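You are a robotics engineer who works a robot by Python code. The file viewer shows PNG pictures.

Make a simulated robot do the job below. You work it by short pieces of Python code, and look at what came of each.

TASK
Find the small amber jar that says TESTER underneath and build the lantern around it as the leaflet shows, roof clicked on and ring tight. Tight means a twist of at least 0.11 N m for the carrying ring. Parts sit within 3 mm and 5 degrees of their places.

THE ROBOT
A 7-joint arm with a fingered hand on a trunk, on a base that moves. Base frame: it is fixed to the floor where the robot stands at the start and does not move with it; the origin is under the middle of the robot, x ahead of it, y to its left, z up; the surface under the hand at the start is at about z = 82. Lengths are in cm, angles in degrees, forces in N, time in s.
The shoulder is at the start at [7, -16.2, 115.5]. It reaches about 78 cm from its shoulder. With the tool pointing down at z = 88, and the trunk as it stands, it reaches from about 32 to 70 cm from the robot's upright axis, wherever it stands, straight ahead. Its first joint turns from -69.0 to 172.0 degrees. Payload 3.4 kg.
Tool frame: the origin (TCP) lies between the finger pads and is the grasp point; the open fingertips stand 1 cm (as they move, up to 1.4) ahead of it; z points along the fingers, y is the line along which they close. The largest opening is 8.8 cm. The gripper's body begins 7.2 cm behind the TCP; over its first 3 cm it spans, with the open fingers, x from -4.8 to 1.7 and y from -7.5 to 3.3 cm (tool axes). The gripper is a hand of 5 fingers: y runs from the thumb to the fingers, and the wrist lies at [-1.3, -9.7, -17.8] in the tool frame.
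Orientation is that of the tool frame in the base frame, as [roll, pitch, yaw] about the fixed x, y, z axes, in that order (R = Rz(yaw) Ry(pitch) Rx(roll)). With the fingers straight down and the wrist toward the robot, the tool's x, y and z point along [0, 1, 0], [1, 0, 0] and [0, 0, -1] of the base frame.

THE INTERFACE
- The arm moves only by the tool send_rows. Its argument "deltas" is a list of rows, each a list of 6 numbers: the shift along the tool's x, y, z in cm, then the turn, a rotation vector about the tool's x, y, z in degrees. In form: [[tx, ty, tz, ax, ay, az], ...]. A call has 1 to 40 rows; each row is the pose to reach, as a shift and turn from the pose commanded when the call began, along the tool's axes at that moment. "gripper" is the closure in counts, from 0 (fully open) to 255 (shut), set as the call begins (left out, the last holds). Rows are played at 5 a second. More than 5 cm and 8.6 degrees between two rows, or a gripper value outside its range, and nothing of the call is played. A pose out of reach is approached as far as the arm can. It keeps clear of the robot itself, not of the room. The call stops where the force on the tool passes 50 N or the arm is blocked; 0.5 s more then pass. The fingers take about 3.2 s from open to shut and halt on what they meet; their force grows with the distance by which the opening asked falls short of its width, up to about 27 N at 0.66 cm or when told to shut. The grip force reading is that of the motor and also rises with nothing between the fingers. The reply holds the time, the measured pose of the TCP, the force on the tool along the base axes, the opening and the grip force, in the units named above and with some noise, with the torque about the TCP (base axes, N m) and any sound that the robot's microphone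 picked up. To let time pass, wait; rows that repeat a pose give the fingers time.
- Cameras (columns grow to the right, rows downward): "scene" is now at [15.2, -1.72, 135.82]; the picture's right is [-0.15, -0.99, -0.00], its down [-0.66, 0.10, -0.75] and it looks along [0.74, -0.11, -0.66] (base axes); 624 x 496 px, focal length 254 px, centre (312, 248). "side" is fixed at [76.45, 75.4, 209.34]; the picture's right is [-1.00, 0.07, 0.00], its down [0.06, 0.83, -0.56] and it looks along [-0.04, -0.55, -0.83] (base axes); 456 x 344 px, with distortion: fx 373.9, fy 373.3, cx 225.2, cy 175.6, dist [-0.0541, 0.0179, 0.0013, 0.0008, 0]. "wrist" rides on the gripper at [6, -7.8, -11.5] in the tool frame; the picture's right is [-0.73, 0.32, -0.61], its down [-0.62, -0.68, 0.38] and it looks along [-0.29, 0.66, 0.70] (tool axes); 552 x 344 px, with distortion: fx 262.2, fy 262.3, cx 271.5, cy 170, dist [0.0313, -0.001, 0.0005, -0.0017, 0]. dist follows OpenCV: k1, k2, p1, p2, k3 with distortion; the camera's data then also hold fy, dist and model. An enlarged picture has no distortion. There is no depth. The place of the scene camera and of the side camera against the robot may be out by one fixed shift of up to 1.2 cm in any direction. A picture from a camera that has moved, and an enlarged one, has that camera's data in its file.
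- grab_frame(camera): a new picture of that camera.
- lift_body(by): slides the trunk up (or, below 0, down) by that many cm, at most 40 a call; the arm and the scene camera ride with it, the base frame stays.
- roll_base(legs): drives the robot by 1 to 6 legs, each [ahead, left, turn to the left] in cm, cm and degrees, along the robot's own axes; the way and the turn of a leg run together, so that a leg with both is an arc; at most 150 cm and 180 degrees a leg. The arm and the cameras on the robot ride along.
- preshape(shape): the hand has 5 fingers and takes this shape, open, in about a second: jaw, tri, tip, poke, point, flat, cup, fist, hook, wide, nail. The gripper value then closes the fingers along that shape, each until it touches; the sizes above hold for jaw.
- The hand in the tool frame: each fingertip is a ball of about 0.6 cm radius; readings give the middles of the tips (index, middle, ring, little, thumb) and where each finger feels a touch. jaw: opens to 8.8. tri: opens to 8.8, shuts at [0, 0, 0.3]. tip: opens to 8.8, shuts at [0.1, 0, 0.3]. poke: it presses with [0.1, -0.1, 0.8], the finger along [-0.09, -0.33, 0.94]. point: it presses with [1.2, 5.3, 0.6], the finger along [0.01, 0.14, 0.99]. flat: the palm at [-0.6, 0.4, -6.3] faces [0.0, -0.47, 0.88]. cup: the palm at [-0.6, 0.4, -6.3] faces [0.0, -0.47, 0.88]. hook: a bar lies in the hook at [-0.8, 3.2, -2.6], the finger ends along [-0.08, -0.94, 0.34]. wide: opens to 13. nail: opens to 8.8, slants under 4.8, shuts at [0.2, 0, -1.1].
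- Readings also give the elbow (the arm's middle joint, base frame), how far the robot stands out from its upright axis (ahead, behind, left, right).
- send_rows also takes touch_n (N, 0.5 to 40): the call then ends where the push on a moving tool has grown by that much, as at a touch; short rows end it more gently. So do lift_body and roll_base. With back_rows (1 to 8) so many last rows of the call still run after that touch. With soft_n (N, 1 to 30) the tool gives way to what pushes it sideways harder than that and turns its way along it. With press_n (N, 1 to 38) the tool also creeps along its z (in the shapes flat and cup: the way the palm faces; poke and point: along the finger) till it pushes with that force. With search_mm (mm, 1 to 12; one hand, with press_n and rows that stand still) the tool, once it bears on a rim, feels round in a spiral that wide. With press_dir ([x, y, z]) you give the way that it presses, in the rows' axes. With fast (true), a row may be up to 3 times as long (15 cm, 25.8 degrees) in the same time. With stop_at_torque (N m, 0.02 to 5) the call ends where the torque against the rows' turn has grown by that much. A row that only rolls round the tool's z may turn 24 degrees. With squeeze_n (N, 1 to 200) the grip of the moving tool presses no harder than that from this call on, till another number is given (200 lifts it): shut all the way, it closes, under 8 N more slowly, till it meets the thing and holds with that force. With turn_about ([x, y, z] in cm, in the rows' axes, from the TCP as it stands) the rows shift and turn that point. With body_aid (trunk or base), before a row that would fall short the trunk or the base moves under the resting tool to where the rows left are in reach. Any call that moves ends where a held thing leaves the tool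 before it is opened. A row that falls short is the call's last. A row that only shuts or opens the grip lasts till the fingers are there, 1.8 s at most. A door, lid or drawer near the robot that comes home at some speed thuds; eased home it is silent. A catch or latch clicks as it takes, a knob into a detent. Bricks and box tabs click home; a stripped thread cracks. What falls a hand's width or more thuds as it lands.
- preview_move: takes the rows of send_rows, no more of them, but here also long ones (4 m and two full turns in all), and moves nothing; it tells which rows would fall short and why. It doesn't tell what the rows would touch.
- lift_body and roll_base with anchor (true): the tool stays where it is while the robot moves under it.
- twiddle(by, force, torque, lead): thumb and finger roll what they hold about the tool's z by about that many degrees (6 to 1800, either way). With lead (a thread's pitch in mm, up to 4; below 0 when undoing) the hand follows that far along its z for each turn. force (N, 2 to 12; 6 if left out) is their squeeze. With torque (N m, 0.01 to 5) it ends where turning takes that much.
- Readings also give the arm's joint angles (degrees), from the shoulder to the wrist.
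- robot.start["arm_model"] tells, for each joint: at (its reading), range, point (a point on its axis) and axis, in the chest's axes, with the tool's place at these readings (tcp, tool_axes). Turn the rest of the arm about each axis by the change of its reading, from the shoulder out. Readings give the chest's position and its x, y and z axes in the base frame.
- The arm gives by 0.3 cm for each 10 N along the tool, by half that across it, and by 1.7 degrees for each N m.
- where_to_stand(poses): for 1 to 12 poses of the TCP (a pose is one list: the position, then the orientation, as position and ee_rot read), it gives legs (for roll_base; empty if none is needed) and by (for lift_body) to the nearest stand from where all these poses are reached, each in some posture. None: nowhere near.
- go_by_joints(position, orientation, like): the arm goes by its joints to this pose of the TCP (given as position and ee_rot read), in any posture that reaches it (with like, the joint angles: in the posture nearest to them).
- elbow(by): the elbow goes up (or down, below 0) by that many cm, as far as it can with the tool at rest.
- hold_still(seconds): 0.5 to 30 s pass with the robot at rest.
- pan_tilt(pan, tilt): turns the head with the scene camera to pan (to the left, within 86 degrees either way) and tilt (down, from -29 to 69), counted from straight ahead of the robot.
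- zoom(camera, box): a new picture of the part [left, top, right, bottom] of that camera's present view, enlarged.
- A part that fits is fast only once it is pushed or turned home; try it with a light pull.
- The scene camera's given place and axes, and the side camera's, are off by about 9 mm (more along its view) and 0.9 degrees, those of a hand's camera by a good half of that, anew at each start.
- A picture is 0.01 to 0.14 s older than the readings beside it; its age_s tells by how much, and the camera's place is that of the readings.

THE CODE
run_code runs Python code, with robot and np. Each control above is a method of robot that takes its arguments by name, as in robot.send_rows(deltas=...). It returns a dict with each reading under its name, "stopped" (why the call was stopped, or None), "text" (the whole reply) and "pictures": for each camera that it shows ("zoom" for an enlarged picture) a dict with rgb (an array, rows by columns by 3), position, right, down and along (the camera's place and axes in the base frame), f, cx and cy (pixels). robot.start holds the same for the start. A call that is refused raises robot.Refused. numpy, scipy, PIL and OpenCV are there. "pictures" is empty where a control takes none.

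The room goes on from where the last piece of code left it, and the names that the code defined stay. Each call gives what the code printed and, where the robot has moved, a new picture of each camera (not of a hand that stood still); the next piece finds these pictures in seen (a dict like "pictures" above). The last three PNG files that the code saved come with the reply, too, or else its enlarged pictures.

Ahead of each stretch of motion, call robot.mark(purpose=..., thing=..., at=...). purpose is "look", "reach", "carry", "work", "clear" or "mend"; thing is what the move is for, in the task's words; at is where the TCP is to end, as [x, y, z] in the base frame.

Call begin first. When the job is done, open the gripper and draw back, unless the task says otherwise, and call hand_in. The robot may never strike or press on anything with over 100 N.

Request:
begin()

```text
The code runs in /workdir/runs/start0.
t: 0.0
position: [44.59, -9.91, 115.49]
ee_rot: [-179.9, -0.1, 90.0]
ft_force: [-0.2, 0.5, -0.5]
ft_torque: [-0.01, -0.02, -0.01]
opening: 8.76
finger_force: 0.0
shape: jaw
fingertips: [[0.47, 4.9, 0.2], [-0.84, 5.02, 0.27], [-2.29, 4.93, -0.03], [-3.59, 4.76, -1.61], [0.03, -4.95, 0.13]]
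joint angles: [141.0, 41.7, -112.8, 120.6, 92.3, -73.3, 76.5]
elbow: [23.39, -34.72, 134.18]
trunk travel left (down, up): [-64.1, 29.9]
robot x, y, heading: [-0.08, 0.02, -0.1]
stands out: [51.0, 26.1, 26.1, 41.9]
chest position: [-0.06, -0.16, 115.43]
chest axes: [[1.0, 0.0, -0.0005], [0.0, 1.0, 0.0015], [0.0005, -0.0015, 1.0]]
head pan, tilt: [-8.4, 41.6]
at 0 s; pictures: scene, wrist, side
```

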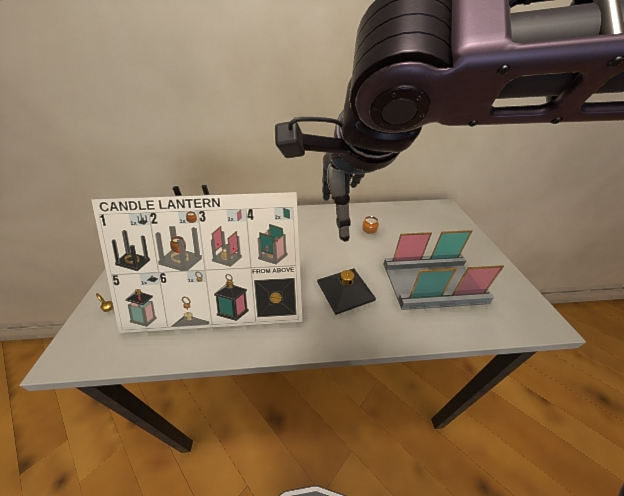

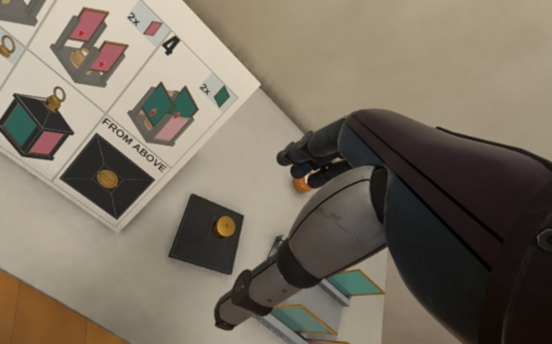

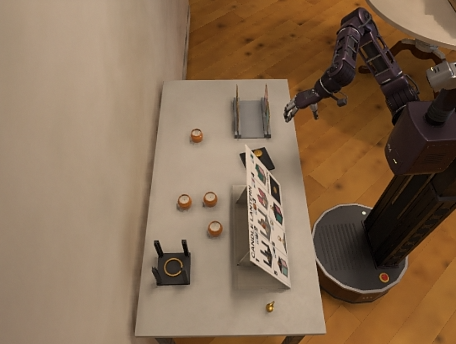

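```python
from PIL import Image
import json
print(robot.start.keys())
print(robot.start['arm_model'])
def save(p,name,scale=1):
    im=Image.fromarray(p['rgb'])
    if scale!=1: im=im.resize((int(im.width*scale),int(im.height*scale)),Image.LANCZOS)
    im.save(name)
def Z(cam,box,name=None):
    r=robot.zoom(camera=cam,box=box)
    p=r['pictures']['zoom']
    if name: save(p,name)
    return p
p=Z('scene',[85,185,310,340],'a.png')
print(p['rgb'].shape,{k:v for k,v in p.items() if k!='rgb'})
p=Z('scene',[100,205,205,275],'b.png')
p=Z('scene',[195,203,300,273],'c.png')
```

```text
dict_keys(['stopped', 'text', 't', 'position', 'ee_rot', 'ft_force', 'ft_torque', 'opening', 'finger_force', 'shape', 'fingertips', 'joint angles', 'elbow', 'trunk travel left (down, up)', 'robot x, y, heading', 'stands out', 'chest position', 'chest axes', 'head pan, tilt', 'pictures', 'arm_model'])
{'at': [140.96, 41.66, -112.81, 120.61, 92.31, -73.26, 76.52], 'range': [[-66.0, 170.0], [-23.0, 147.0], [-147.0, 147.0], [2.0, 144.0], [-164.0, 164.0], [-81.0, 81.0], [-172.0, 172.0]], 'point': [[6.94, -9.33, 0.02], [6.94, -15.99, 0.03], [11.3, -22.14, 5.42], [23.43, -34.53, 18.65], [28.52, -27.38, 19.6], [34.76, -10.86, 17.88], [38.08, -10.86, 13.49]], 'axis': [[0.0, -1.0, 0.0015], [0.7771, -0.001, -0.6294], [0.4702, -0.6638, 0.5815], [-0.5541, 0.2909, 0.78], [0.3518, 0.931, -0.0973], [0.7762, -0.2321, 0.5862], [0.6023, -0.0016, -0.7983]], 'slides': [False, False, False, False, False, False, False], 'tcp': [44.46, -9.63, 0.1], 'tool_axes': [[0.0002, 1.0, -0.0019], [1.0, -0.0001, 0.0006], [0.0006, -0.0019, -1.0]]}
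(496, 624, 3) {'position': array([ 15.2 ,  -1.72, 135.82]), 'right': array([-0.1469, -0.9892, -0.0014]), 'down': array([-0.6572,  0.0987, -0.7473]), 'along': array([ 0.7393, -0.1088, -0.6645]), 'f': 704.3, 'cx': 629.5, 'cy': 207.8, 'age_s': 0.049}
at 0 s; pictures: a.png, b.png, c.png
```

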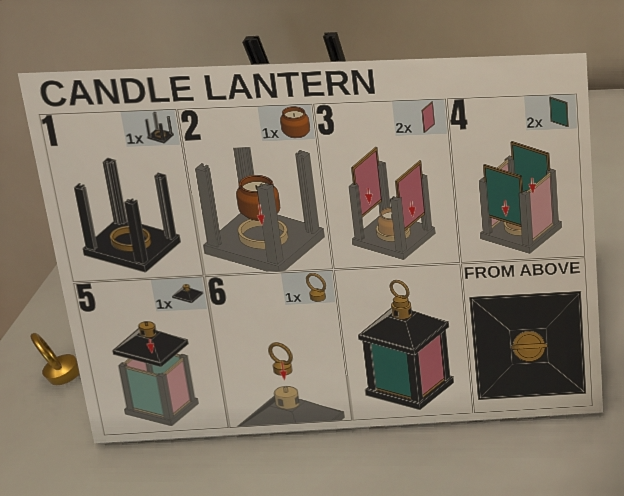

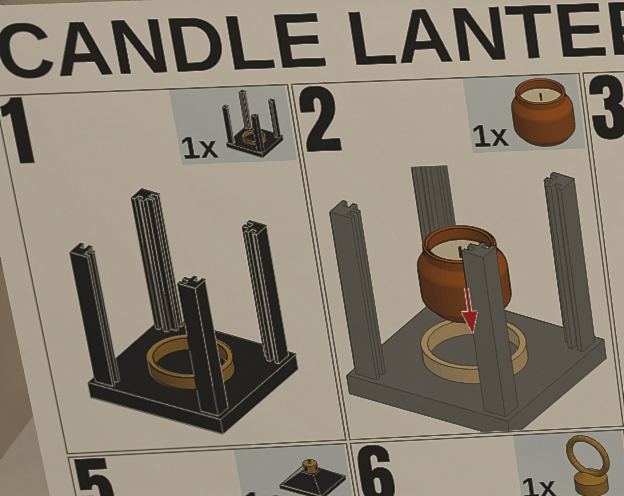

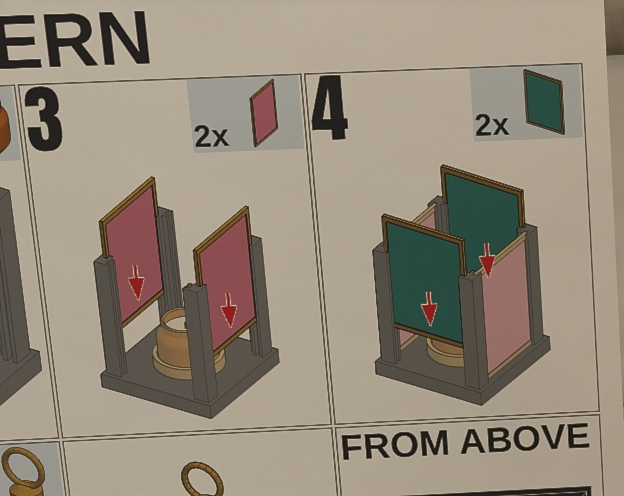

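```python
p=Z('scene',[108,265,213,335],'a.png')
p=Z('scene',[203,260,308,330],'b.png')
p=Z('scene',[300,250,400,330],'c.png')
```

```text
at 0 s; pictures: a.png, b.png, c.png
```

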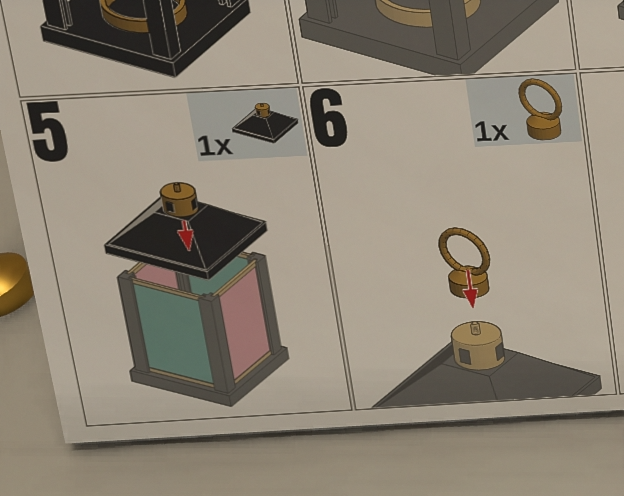

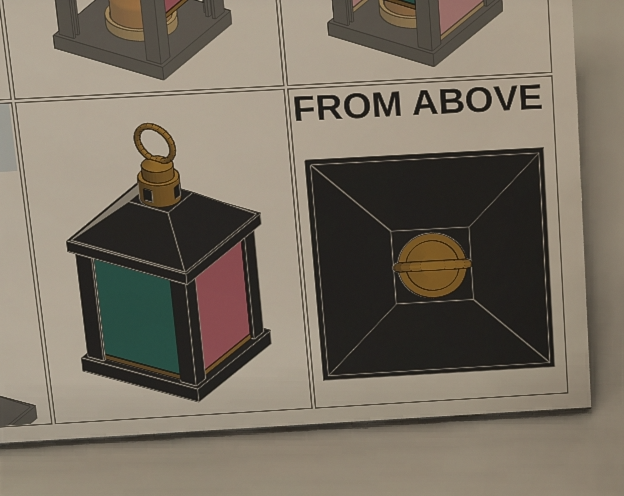

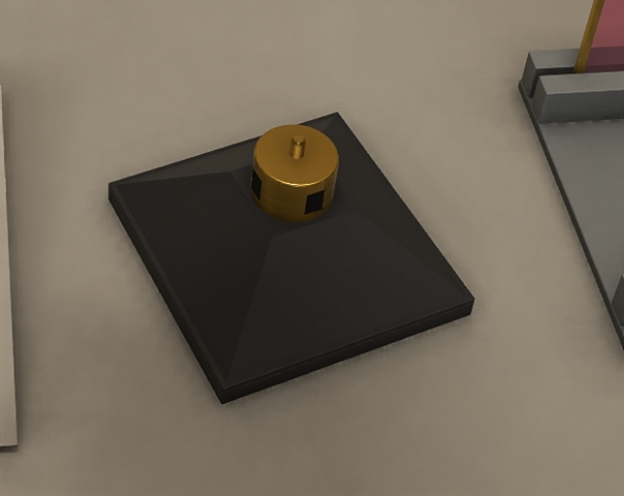

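```python
p=Z('scene',[375,215,510,320],'a.png')
p=Z('side',[140,225,216,295],'b.png')
p=Z('side',[160,180,236,245],'c.png')
```

```text
at 0 s; pictures: a.png, b.png, c.png
```

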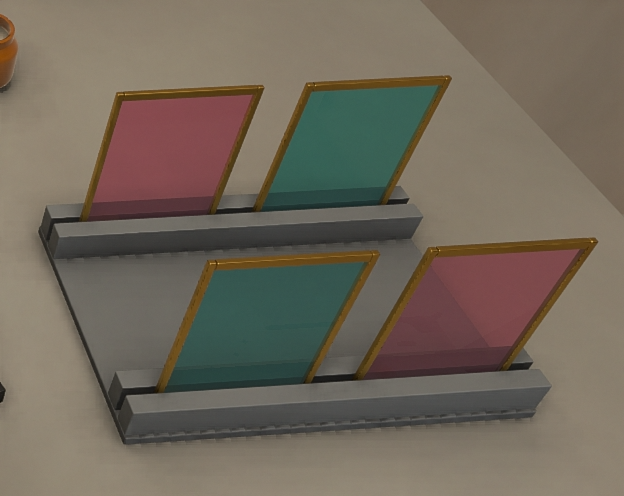

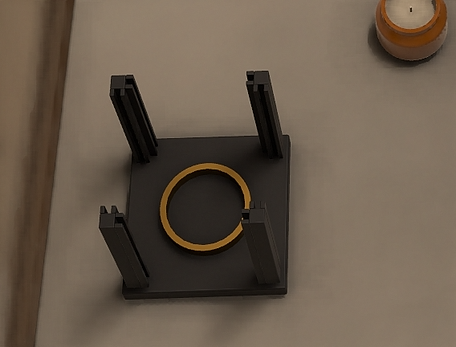

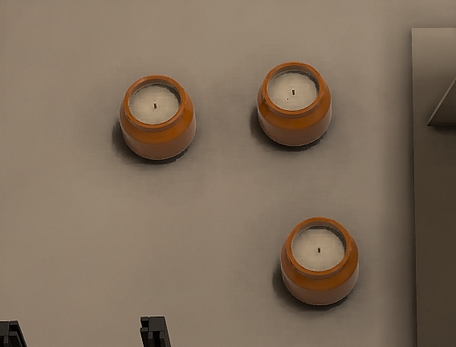

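```python
p=Z('side',[180,75,300,180],'a.png')
p=Z('side',[235,275,311,335],'b.png')
p=Z('scene',[75,280,135,325],'c.png')
```

```text
at 0 s; pictures: a.png, b.png, c.png
```

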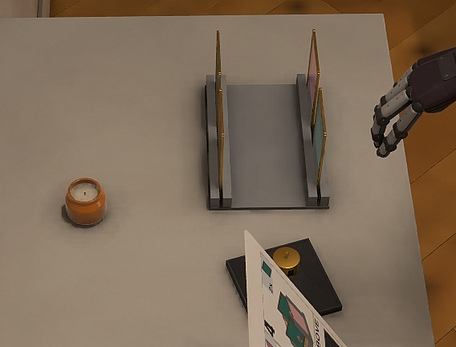

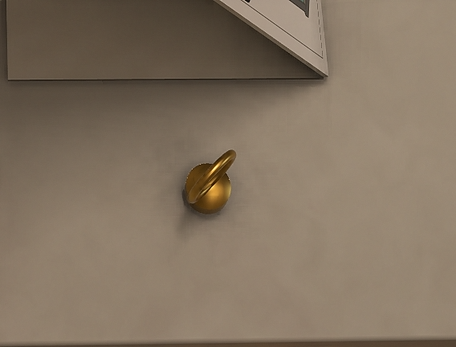

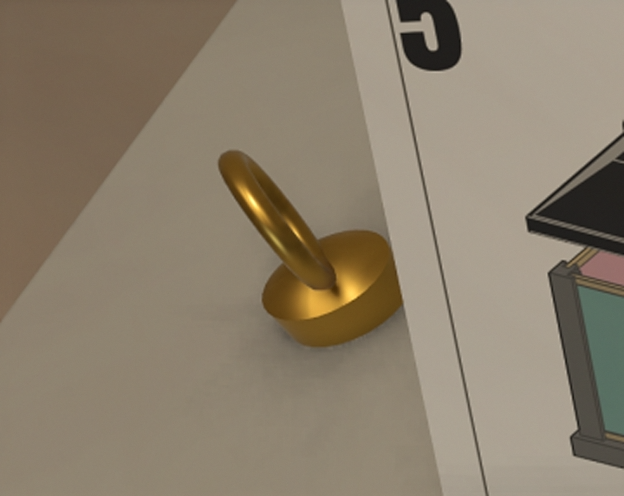

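```python
import cv2
from scipy.spatial.transform import Rotation as Rot
np.set_printoptions(precision=2,suppress=True,linewidth=150)
def ray(p,u,v):
    fx=p['f']; fy=p.get('fy',fx)
    if p.get('dist') is not None:
        K=np.array([[fx,0,p['cx']],[0,fy,p['cy']],[0,0,1.]])
        x,y=cv2.undistortPoints(np.array([[[u,v]]],float),K,np.array(p['dist'],float))[0,0]
    else:
        x=(u-p['cx'])/fx; y=(v-p['cy'])/fy
    d=np.array(p['right'])*x+np.array(p['down'])*y+np.array(p['along'])
    return np.array(p['position'],float),d/np.linalg.norm(d)
def hit(p,u,v,z):
    o,d=ray(p,u,v); return o+d*(z-o[2])/d[2]
def tri(*rays):
    A=np.zeros((3,3));b=np.zeros(3)
    for o,d in rays:
        M=np.eye(3)-np.outer(d,d);A+=M;b+=M@o
    X=np.linalg.solve(A,b)
    return X,[round(float(np.linalg.norm(np.cross(X-o,d))),2) for o,d in rays]
def proj(p,X):
    X=np.atleast_2d(X)-np.array(p['position'])
    c=np.stack([X@np.array(p['right']),X@np.array(p['down']),X@np.array(p['along'])],1)
    fx=p['f']; fy=p.get('fy',fx)
    K=np.array([[fx,0,p['cx']],[0,fy,p['cy']],[0,0,1.]])
    D=np.array(p['dist'],float) if p.get('dist') is not None else np.zeros(5)
    return cv2.projectPoints(c.reshape(-1,1,3),np.zeros(3),np.zeros(3),K,D)[0].reshape(-1,2)
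S0=robot.start['pictures']
for k,v in S0.items(): print(k,{a:b for a,b in v.items() if a!='rgb'})
sc_rack=Z('scene',[375,215,510,320]); sd_base=Z('side',[140,225,216,295]); sd_jars=Z('side',[160,180,236,245])
sd_rack=Z('side',[180,75,300,180]); sd_ring=Z('side',[235,275,311,335]); sc_ring=Z('scene',[75,280,135,325]); sc_roof=Z('scene',[300,250,400,330]); sc_leaf=Z('scene',[85,185,310,340])
sc=S0['scene'];sd=S0['side'];wr=S0['wrist']
print('table corners scene',[hit(sc,*q,82) for q in [(20,386),(586,343),(451,198)]])
print('table corners side',[hit(sd,*q,82) for q in [(326,333),(288,80),(165,81),(135,336)]])
print('rack corner',tri(ray(sc_rack,125,443),ray(sd_rack,329,209)))
print('rack corner',tri(ray(sc_rack,39,232),ray(sd_rack,209,210)))
print('roof stud',tri(ray(sc_roof,298,140),ray(sd_rack,287,253)))
print('ring top',tri(ray(sc_ring,228,155),ray(sd_ring,217,165)))
print('leaf tl',tri(ray(sc,91,199),ray(sd,250,261)),'tr',tri(ray(sc,297,192),ray(sd_rack,245,231)))
print('leaf bl',tri(ray(sc,118,334),ray(sd_ring,327,76)),'br',hit(sc,303,322,82),'back',hit(sd_ring,8,79,82))
for q in [(155,105),(293,92),(319,250)]: print('jar',hit(sd_jars,*q,86))
print('jar',hit(sd_rack,85,192,86),hit(sc,371,219,86))
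print('base',[hit(sd_base,*q,83) for q in [(123,290),(287,287),(290,135),(133,138)]])
print('posts',tri(ray(sc_leaf,253,38),ray(sd_base,112,213)),tri(ray(sc_leaf,332,35),ray(sd_base,122,82)))
for q,r in [((210,262),(320,89)),((378,254),(317,70)),((118,94),(219,106)),((597,240),(314,30)),((450,78),(218,31))]:
    print('pane',tri(ray(sc_rack,*q),ray(sd_rack,*r)))
```

```text
scene {'position': array([ 15.2 ,  -1.72, 135.82]), 'right': array([-0.15, -0.99, -0.  ]), 'down': array([-0.66,  0.1 , -0.75]), 'along': array([ 0.74, -0.11, -0.66]), 'f': 254.0, 'cx': 312.0, 'cy': 248.0, 'age_s': 0.049}
wrist {'position': array([ 36.76,  -3.97, 126.9 ]), 'right': array([ 0.32, -0.73,  0.61]), 'down': array([-0.68, -0.62, -0.38]), 'along': array([ 0.66, -0.29, -0.7 ]), 'f': 262.2, 'cx': 271.5, 'cy': 170.0, 'fy': 262.3, 'dist': array([ 0.03, -0.  ,  0.  , -0.  ,  0.  ]), 'model': 'radial', 'age_s': 0.048}
side {'position': array([ 76.45,  75.4 , 209.34]), 'right': array([-1.  ,  0.07,  0.  ]), 'down': array([ 0.06,  0.83, -0.56]), 'along': array([-0.04, -0.55, -0.83]), 'f': 373.9, 'cx': 225.2, 'cy': 175.6, 'fy': 373.3, 'dist': array([-0.05,  0.02,  0.  ,  0.  ,  0.  ]), 'model': 'radial', 'age_s': 0.053}
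table corners scene [array([42.95, 52.76, 82.  ]), array([ 34.27, -66.55,  82.  ]), array([ 97.08, -71.27,  82.  ])]
table corners side [array([42.36, 53.83, 82.  ]), array([ 35.19, -64.29,  82.  ]), array([ 96.19, -67.95,  82.  ]), array([103.73,  50.38,  82.  ])]
rack corner (array([ 48.89, -29.2 ,  81.16]), [0.61, 0.61])
rack corner (array([ 65.05, -30.22,  81.2 ]), [0.65, 0.65])
roof stud (array([ 56.7 , -16.46,  88.63]), [0.56, 0.56])
ring top (array([59.97, 44.09, 87.35]), [0.7, 0.7])
leaf tl (array([ 67.09,  37.19, 108.42]), [0.54, 0.54]) tr (array([ 63.95,  -5.15, 108.05]), [0.67, 0.67])
leaf bl (array([51.69, 38.3 , 82.22]), [0.38, 0.38]) br [48.94 -4.47 82.  ] back [70.57 37.29 82.  ]
jar [86.94  3.2  86.  ]
jar [77.03  2.83 86.  ]
jar [75.87 15.45 86.  ]
jar [ 81.33 -29.65  86.  ] [ 82.27 -31.8   86.  ]
base [array([97.03, 34.  , 83.  ]), array([85.64, 34.61, 83.  ]), array([85.22, 23.43, 83.  ]), array([96.64, 22.84, 83.  ])]
posts (array([96.41, 32.09, 95.05]), [0.86, 0.86]) (array([96.01, 22.95, 94.94]), [0.83, 0.83])
pane (array([ 50.39, -32.76,  96.24]), [2.31, 2.31])
pane (array([ 49.98, -40.51,  94.29]), [0.59, 0.59])
pane (array([ 63.42, -33.11,  95.24]), [1.27, 1.27])
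pane (array([ 49.01, -50.57,  93.68]), [0.69, 0.69])
pane (array([ 62.09, -51.39,  93.65]), [0.72, 0.72])
at 0 s; pictures: 019_zoom.png, 020_zoom.png, 021_zoom.png
```

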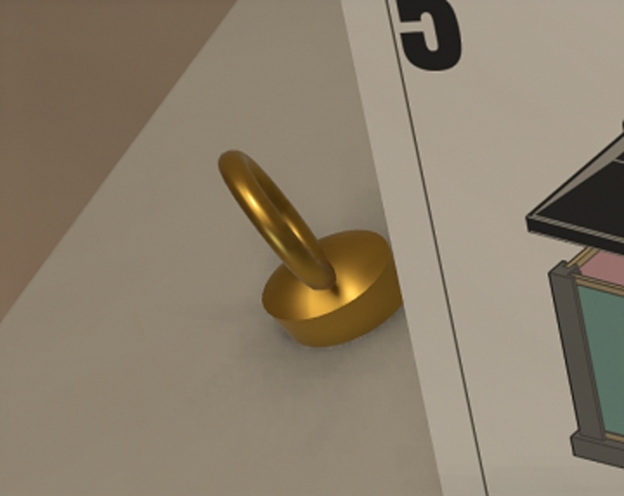

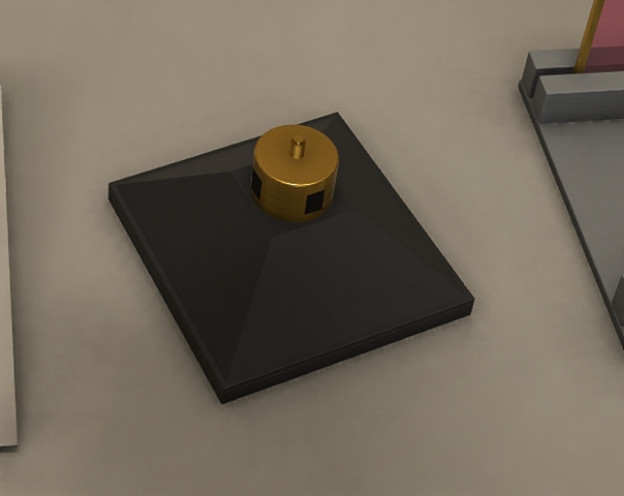

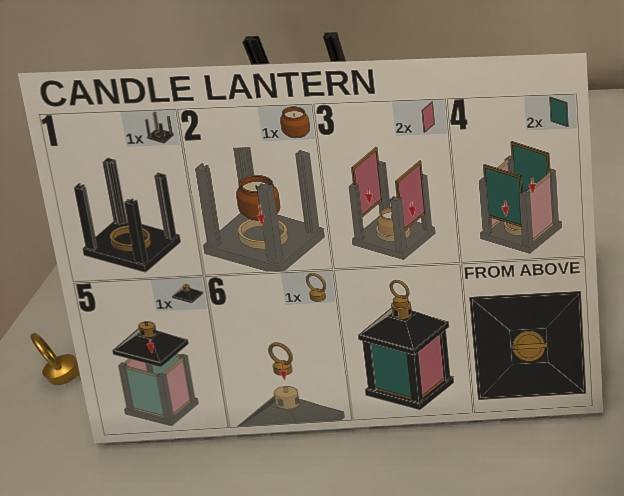

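```python
DB={}
last=robot.start
def keep(name,p):
    q=dict(p); q['state']={k:v for k,v in last.items() if k not in('pictures','text','arm_model')}; DB[name]=q; return q
for n,p,c in [('sc_rack',sc_rack,'scene'),('sd_base',sd_base,'side'),('sd_jars',sd_jars,'side'),('sd_rack',sd_rack,'side'),('sd_ring',sd_ring,'side'),('sc_ring',sc_ring,'scene'),('sc_roof',sc_roof,'scene'),('sc_leaf',sc_leaf,'scene'),('sc0',sc,'scene'),('sd0',sd,'side'),('wr0',wr,'wrist')]:
    keep(n,p)['cam']=c
def ZZ(cam,box,name,show=None,scale=1):
    p=robot.zoom(camera=cam,box=[float(b) for b in box])['pictures']['zoom']
    q=keep(name,p); q['cam']=cam
    if show: save(q,show,scale)
    return q
ZZ('side',[275,0,456,140],'sd_arm','a.png',2)
ZZ('side',[290,90,456,320],'sd_body','b.png',2)
ZZ('wrist',[140,185,290,280],'wr0_roof','c.png',2)
ZZ('wrist',[0,0,280,240],'wr0_leaf')
print(hit(sd,313,250,25),hit(sd,408,250,25))
```

```text
[25.07  2.84 25.  ] [-25.39   6.75  25.  ]
at 0 s; pictures: a.png, b.png, c.png
```

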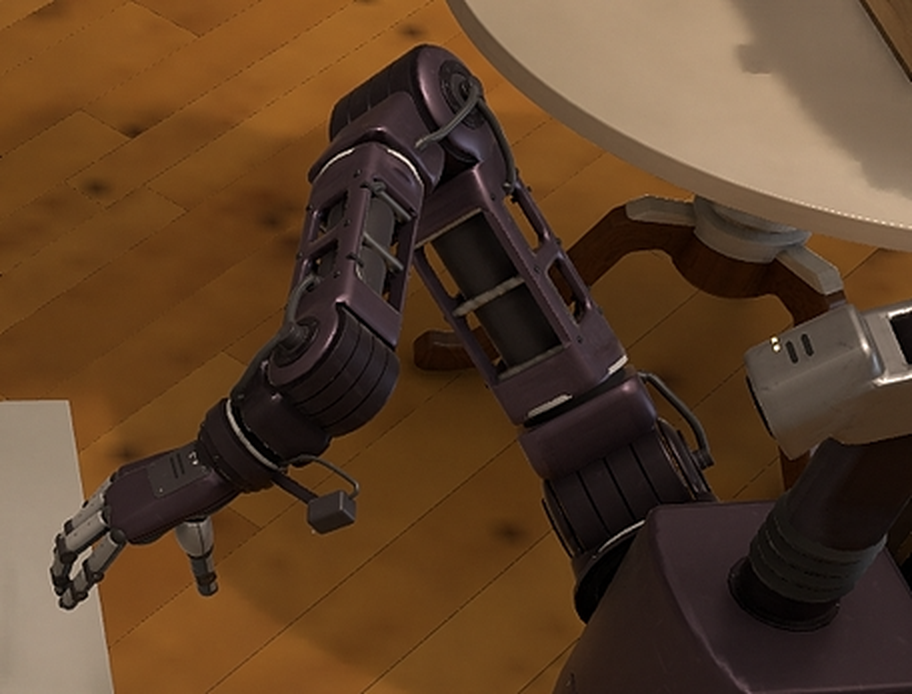

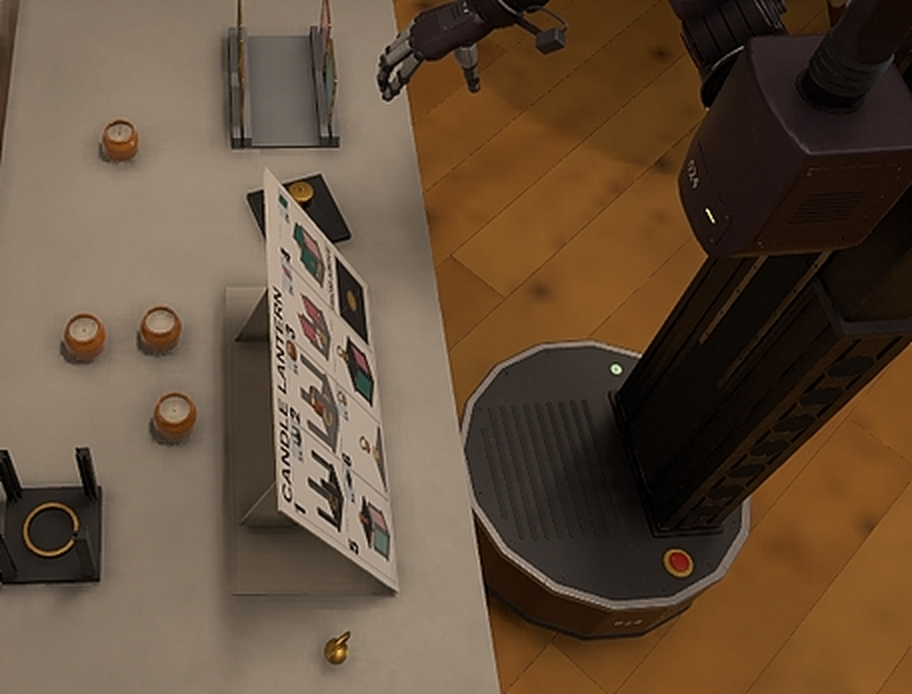

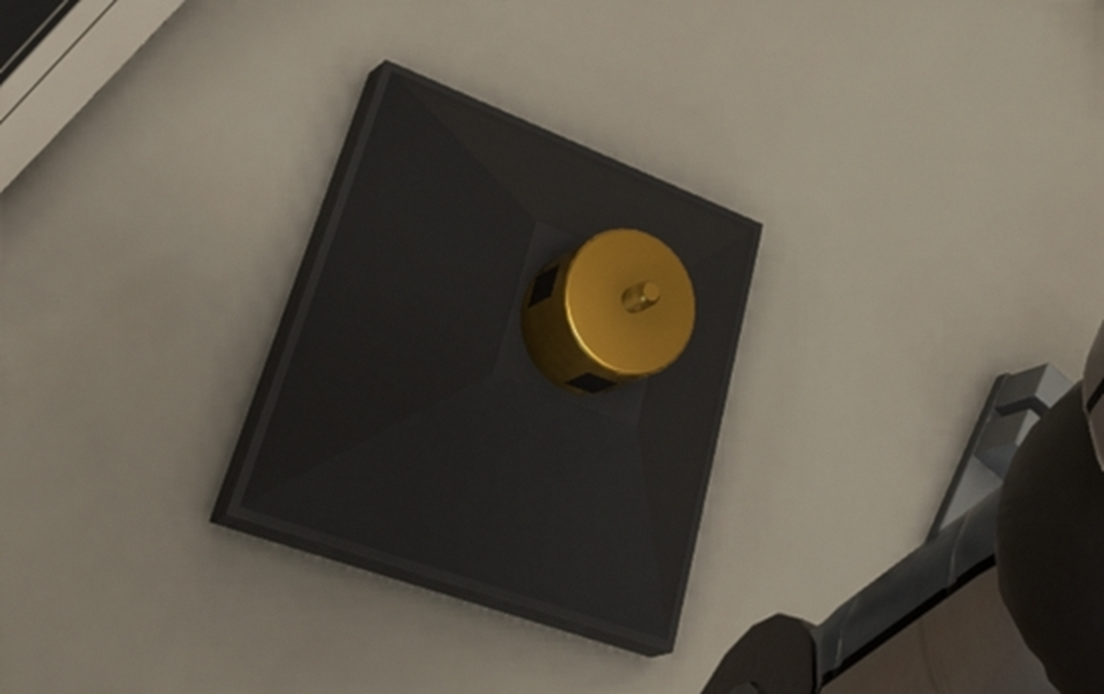

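```python
from scipy.optimize import least_squares
AM=robot.start['arm_model']
Q0=np.array(AM['at']); PT=np.array(AM['point']); AX=np.array(AM['axis']); AX/=np.linalg.norm(AX,axis=1)[:,None]
RNG=np.array(AM['range']); TCP0=np.array(AM['tcp']); TA0=Rot.from_matrix(np.array(AM['tool_axes']).T).as_matrix()
def rodr(a,t):
    K=np.array([[0,-a[2],a[1]],[a[2],0,-a[0]],[-a[1],a[0],0]]); return np.eye(3)+np.sin(t)*K+(1-np.cos(t))*K@K
def Rz(d): return rodr([0,0,1],np.radians(d))
def Rx(d): return rodr([1,0,0],np.radians(d))
def Ry(d): return rodr([0,1,0],np.radians(d))
def fk(q,st):
    R=Rz(st[2]); t=np.array([st[0],st[1]-0.16,st[3]],float); pts=[]
    for i in range(7):
        pts.append(R@PT[i]+t)
        Ri=rodr(AX[i],np.radians(q[i]-Q0[i]))
        t=t+R@(PT[i]-Ri@PT[i]); R=R@Ri
    return R@TCP0+t,R@TA0,np.array(pts)
RD=np.array([[0,1,0],[1,0,0],[0,0,-1.]]).T
def down(a): return Rz(a)@RD     # a: heading of tool y
def ik(P,R,st,q0,w=0.003):
    def f(q):
        p,r,_=fk(q,st)
        return np.r_[p-P,30*Rot.from_matrix(r@R.T).as_rotvec(),w*(q-q0)]
    s=least_squares(f,np.clip(q0,RNG[:,0]+1.1,RNG[:,1]-1.1),bounds=(RNG[:,0]+1,RNG[:,1]-1),max_nfev=60)
    return s.x,np.linalg.norm(s.fun[:6])
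LEAF=np.array([[51.7,38.3,82],[49,-4.8,82],[64,-5.6,108.3],[67.1,37.3,108.4]])
uu,vv=np.meshgrid(np.linspace(0,1,30),np.linspace(0,1,20))
LP=((LEAF[0][None]*(1-uu.ravel()[:,None])+LEAF[1]*uu.ravel()[:,None])*(1-vv.ravel()[:,None])+(LEAF[3]*(1-uu.ravel()[:,None])+LEAF[2]*uu.ravel()[:,None])*vv.ravel()[:,None])
def segd(a,b,P):
    d=b-a; t=np.clip((P-a)@d/max(d@d,1e-9),0,1); return np.linalg.norm(P-a-t[:,None]*d,axis=1).min()
def clear(q,st,P=None):
    P=LP if P is None else P
    p,r,pts=fk(q,st)
    cam=p+r@np.array([6.3,-8.6,-12.3])
    return np.array([segd(pts[1],pts[3],P)-6,segd(pts[3],pts[5],P)-5,segd(pts[5],p+r@np.array([-1.3,0,-6.5]),P)-4,segd(cam,cam,P)-2.5,segd(p+r@np.array([0,-5,0]),p+r@np.array([0,-4,-8]),P)-1.5])
def sols(P,R,st,n=14,seed=0):
    rs=np.random.RandomState(seed); out=[]
    for i in range(n):
        q0=Q0+rs.randn(7)*np.array([30,30,40,20,50,30,60]) if i else Q0
        q,e=ik(np.array(P,float),R,st,q0,0.001)
        if e<0.15: out.append(q)
    return out
print(fk(Q0,[-.06,0,0,115.43]))
T={'A':([81.5,-30.5,86],0),'B':([87,3,86],30),'C':([77,3,86],80),'D':([76,15.4,86],100),'Lj0':([91,28.7,87],0),'Lj90':([91,28.7,87],90),'Lfar':([95.5,28.7,94],0),'Lnear':([86.5,28.7,94],0),'Lleft':([91,33.3,94],90),'pane':([50,-36,93],0),'pane2':([62,-47,93],0),'roof':([56.7,-16.5,87],20),'ring':([59.5,44.5,86],0)}
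import time
for st in [(32,0,0,125),(32,18,0,125),(33,14,25,125)]:
    t0=time.time();print(st)
    for k,(P,a) in T.items():
        s=sols(P,down(a),st,5)
        if s:
            b=max(s,key=lambda q:clear(q,st).min()); print(' ',k,len(s),b.round(0),clear(b,st).round(1))
        else: print(' ',k,'none')
    print(time.time()-t0)
```

```text
(array([ 44.4 ,  -9.79, 115.53]), array([[ 0.,  1.,  0.],
       [ 1., -0., -0.],
       [-0.,  0., -1.]]), array([[  6.88,  -9.49, 115.45],
       [  6.88, -16.15, 115.46],
       [ 11.24, -22.3 , 120.85],
       [ 23.37, -34.69, 134.08],
       [ 28.46, -27.54, 135.03],
       [ 34.7 , -11.02, 133.31],
       [ 38.02, -11.02, 128.92]]))
(32, 0, 0, 125)
  A 5 [ 37.  63. -62.  97.  37. -43.  48.] [25.3 22.7 23.7 20.1 29.8]
  B 5 [  85.   13. -128.   80.   41.  -29.   79.] [13.2  7.3 11.7 12.6 22.1]
  C 5 [  81.   23. -122.   91.   93.  -19.  -18.] [16.1  7.   9.4  7.  16. ]
  D 5 [  74.    3. -112.   68.  114.  -35.  -51.] [ 6.6  4.  10.8  8.1 15.6]
  Lj0 none
  Lj90 none
  Lfar none
  Lnear none
  Lleft none
  pane 5 [ 101.  146. -131.  139.   56.  -39.    1.] [25.9 33.6 29.  28.  30.8]
  pane2 5 [ 130.  128. -134.  110.   71.  -53.  -11.] [25.9 39.2 38.9 33.6 40.2]
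  roof none
  ring none
2.5642526149749756
(32, 18, 0, 125)
  A 5 [  64.   69. -101.   63.  114.  -18.  -21.] [17.9 18.6 23.7 20.1 29.8]
  B 5 [  90.   35. -139.   86.   34.  -12.   76.] [10.5  5.2 11.7 12.6 22.1]
  C 5 [  76.   50. -113.   91.  119.  -31.  -64.] [11.7  3.9  9.4  7.  16. ]
  D 5 [  94.   18. -146.   87.   -2.   23.   71.] [10.4  6.1 10.8  8.1 15.6]
  Lj0 5 [  87.  -15. -143.   54.   71.  -39.   97.] [ 7.   4.9 11.3 15.4 22.9]
  Lj90 none
  Lfar 5 [  92.  -16. -142.   44.   91.  -39.   76.] [ 9.6  9.2 15.7 17.5 24.3]
  Lnear 5 [ 101.  -10. -136.   79.   65.  -48.  110.] [13.7  5.9  6.9  8.6 15.7]
  Lleft none
  pane 5 [ 136.  145. -112.   99.   80.  -74.  -44.] [24.5 31.1 29.  28.  30.8]
  pane2 5 [ 109.   95. -146.   52.  155.  -42.  -75.] [23.8 32.2 38.9 33.6 40.2]
  roof 5 [ 100.  115. -146.  125.   50.  -19.    8.] [24.5 14.8  8.6 11.1 11.5]
  ring none
3.2496743202209473
(33, 14, 25, 125)
  A 5 [  90.  103. -140.   79.  134.   -5.  -35.] [15.9 19.6 23.7 20.1 29.8]
  B 5 [  94.   68. -143.  104.   12.  -24.   93.] [10.7  7.4 11.7 12.6 22.1]
  C 5 [  81.   80. -127.  108.  113.  -16.  -57.] [11.6  5.8  9.4  7.  16. ]
  D 5 [  78.   59. -120.  105.  106.  -22.  -50.] [ 7.6  7.  10.8  8.1 15.6]
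  Lj0 5 [  90.   15. -138.   79.   53.  -51.  118.] [ 9.5  8.9 11.3 15.4 22.9]
  Lj90 5 [  88.   20. -146.   55.    7.   30.   87.] [ 8.7 12.7 22.7 18.4 26.6]
  Lfar 5 [  98.   17. -136.   75.   65.  -49.  103.] [12.  13.8 15.7 17.5 24.3]
  Lnear 5 [ 100.   20. -132.   98.   54.  -63.  121.] [12.6  6.   7.   8.6 15.7]
  Lleft 5 [  97.   16. -146.   58.    1.   32.  100.] [11.6 15.8 21.8 16.1 23.7]
  pane 3 [  67.  146. -138.   96.   18.   27.   57.] [18.9 33.6 29.  28.  30.8]
  pane2 4 [  79.  123. -138.   57.    7.   43.   82.] [18.9 30.4 38.9 33.6 40.2]
  roof 4 [  85.  146. -145.  127.   44.   -7.    6.] [18.9 14.8  8.6 11.1 11.5]
  ring none
2.6645944118499756
at 0 s; pictures: none, as the robot has not moved
```

```python
SZ={'scene':(624,496),'side':(456,344),'wrist':(552,344)}
def mosaic(cam,box,name,k=5):
    W,H=SZ[cam]; w,h=W/k,H/k
    nx=max(1,int(np.ceil((box[2]-box[0]-w)/(w*0.92)))+1); ny=max(1,int(np.ceil((box[3]-box[1]-h)/(h*0.92)))+1)
    xs=np.linspace(min(box[0],W-w),max(min(box[0],W-w),box[2]-w),nx); ys=np.linspace(min(box[1],H-h),max(min(box[1],H-h),box[3]-h),ny)
    tiles=[robot.zoom(camera=cam,box=[float(x),float(y),float(x+w),float(y+h)])['pictures']['zoom'] for y in ys for x in xs]
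    f=float(np.median([t['f'] for t in tiles]))
    x0=min(-t['cx']/t['f'] for t in tiles);x1=max((W-t['cx'])/t['f'] for t in tiles)
    y0=min(-t['cy']/t['f'] for t in tiles);y1=max((H-t['cy'])/t['f'] for t in tiles)
    MW,MH=int((x1-x0)*f),int((y1-y0)*f); cx,cy=-x0*f,-y0*f
    acc=np.zeros((MH,MW,3),np.float32);wt=np.zeros((MH,MW),np.float32)
    m=np.outer(np.minimum(np.minimum(np.arange(H),np.arange(H)[::-1])+.01,20),np.minimum(np.minimum(np.arange(W),np.arange(W)[::-1])+.01,20)).astype(np.float32)
    for t in tiles:
        s=f/t['f'];M=np.array([[s,0,cx-s*t['cx']],[0,s,cy-s*t['cy']]])
        mm=cv2.warpAffine(m,M,(MW,MH)); acc+=cv2.warpAffine(t['rgb'].astype(np.float32),M,(MW,MH),flags=cv2.INTER_CUBIC,borderMode=cv2.BORDER_REPLICATE)*mm[...,None]; wt+=mm
    p={'rgb':np.clip(acc/np.maximum(wt,1e-6)[...,None],0,255).astype(np.uint8),'f':f,'cx':cx,'cy':cy}
    for a in('position','right','down','along'): p[a]=np.mean([t[a] for t in tiles],0)
    p['spread']=(np.std([t['position'] for t in tiles],0),np.std([t['along'] for t in tiles],0)*57)
    q=keep(name,p);q['cam']=cam
    return q
t0=time.time()
m=mosaic('side',[120,65,340,344],'SD0',6); print(m['rgb'].shape,m['spread'],time.time()-t0); save(m,'a.png')
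m=mosaic('scene',[10,175,600,400],'SC0',5); print(m['rgb'].shape,m['spread'],time.time()-t0); save(m,'b.png',0.6)
m=mosaic('wrist',[0,0,400,344],'WR0',4); print(m['rgb'].shape,m['spread'],time.time()-t0); save(m,'c.png',0.7)
```

```text
(1680, 1328, 3) (array([0., 0., 0.]), array([0., 0., 0.])) 13.125412702560425
(1125, 2950, 3) (array([0., 0., 0.]), array([0., 0., 0.])) 26.34840726852417
(1374, 1585, 3) (array([0., 0., 0.]), array([0., 0., 0.])) 39.259416580200195
at 0 s; pictures: a.png, b.png, c.png
```

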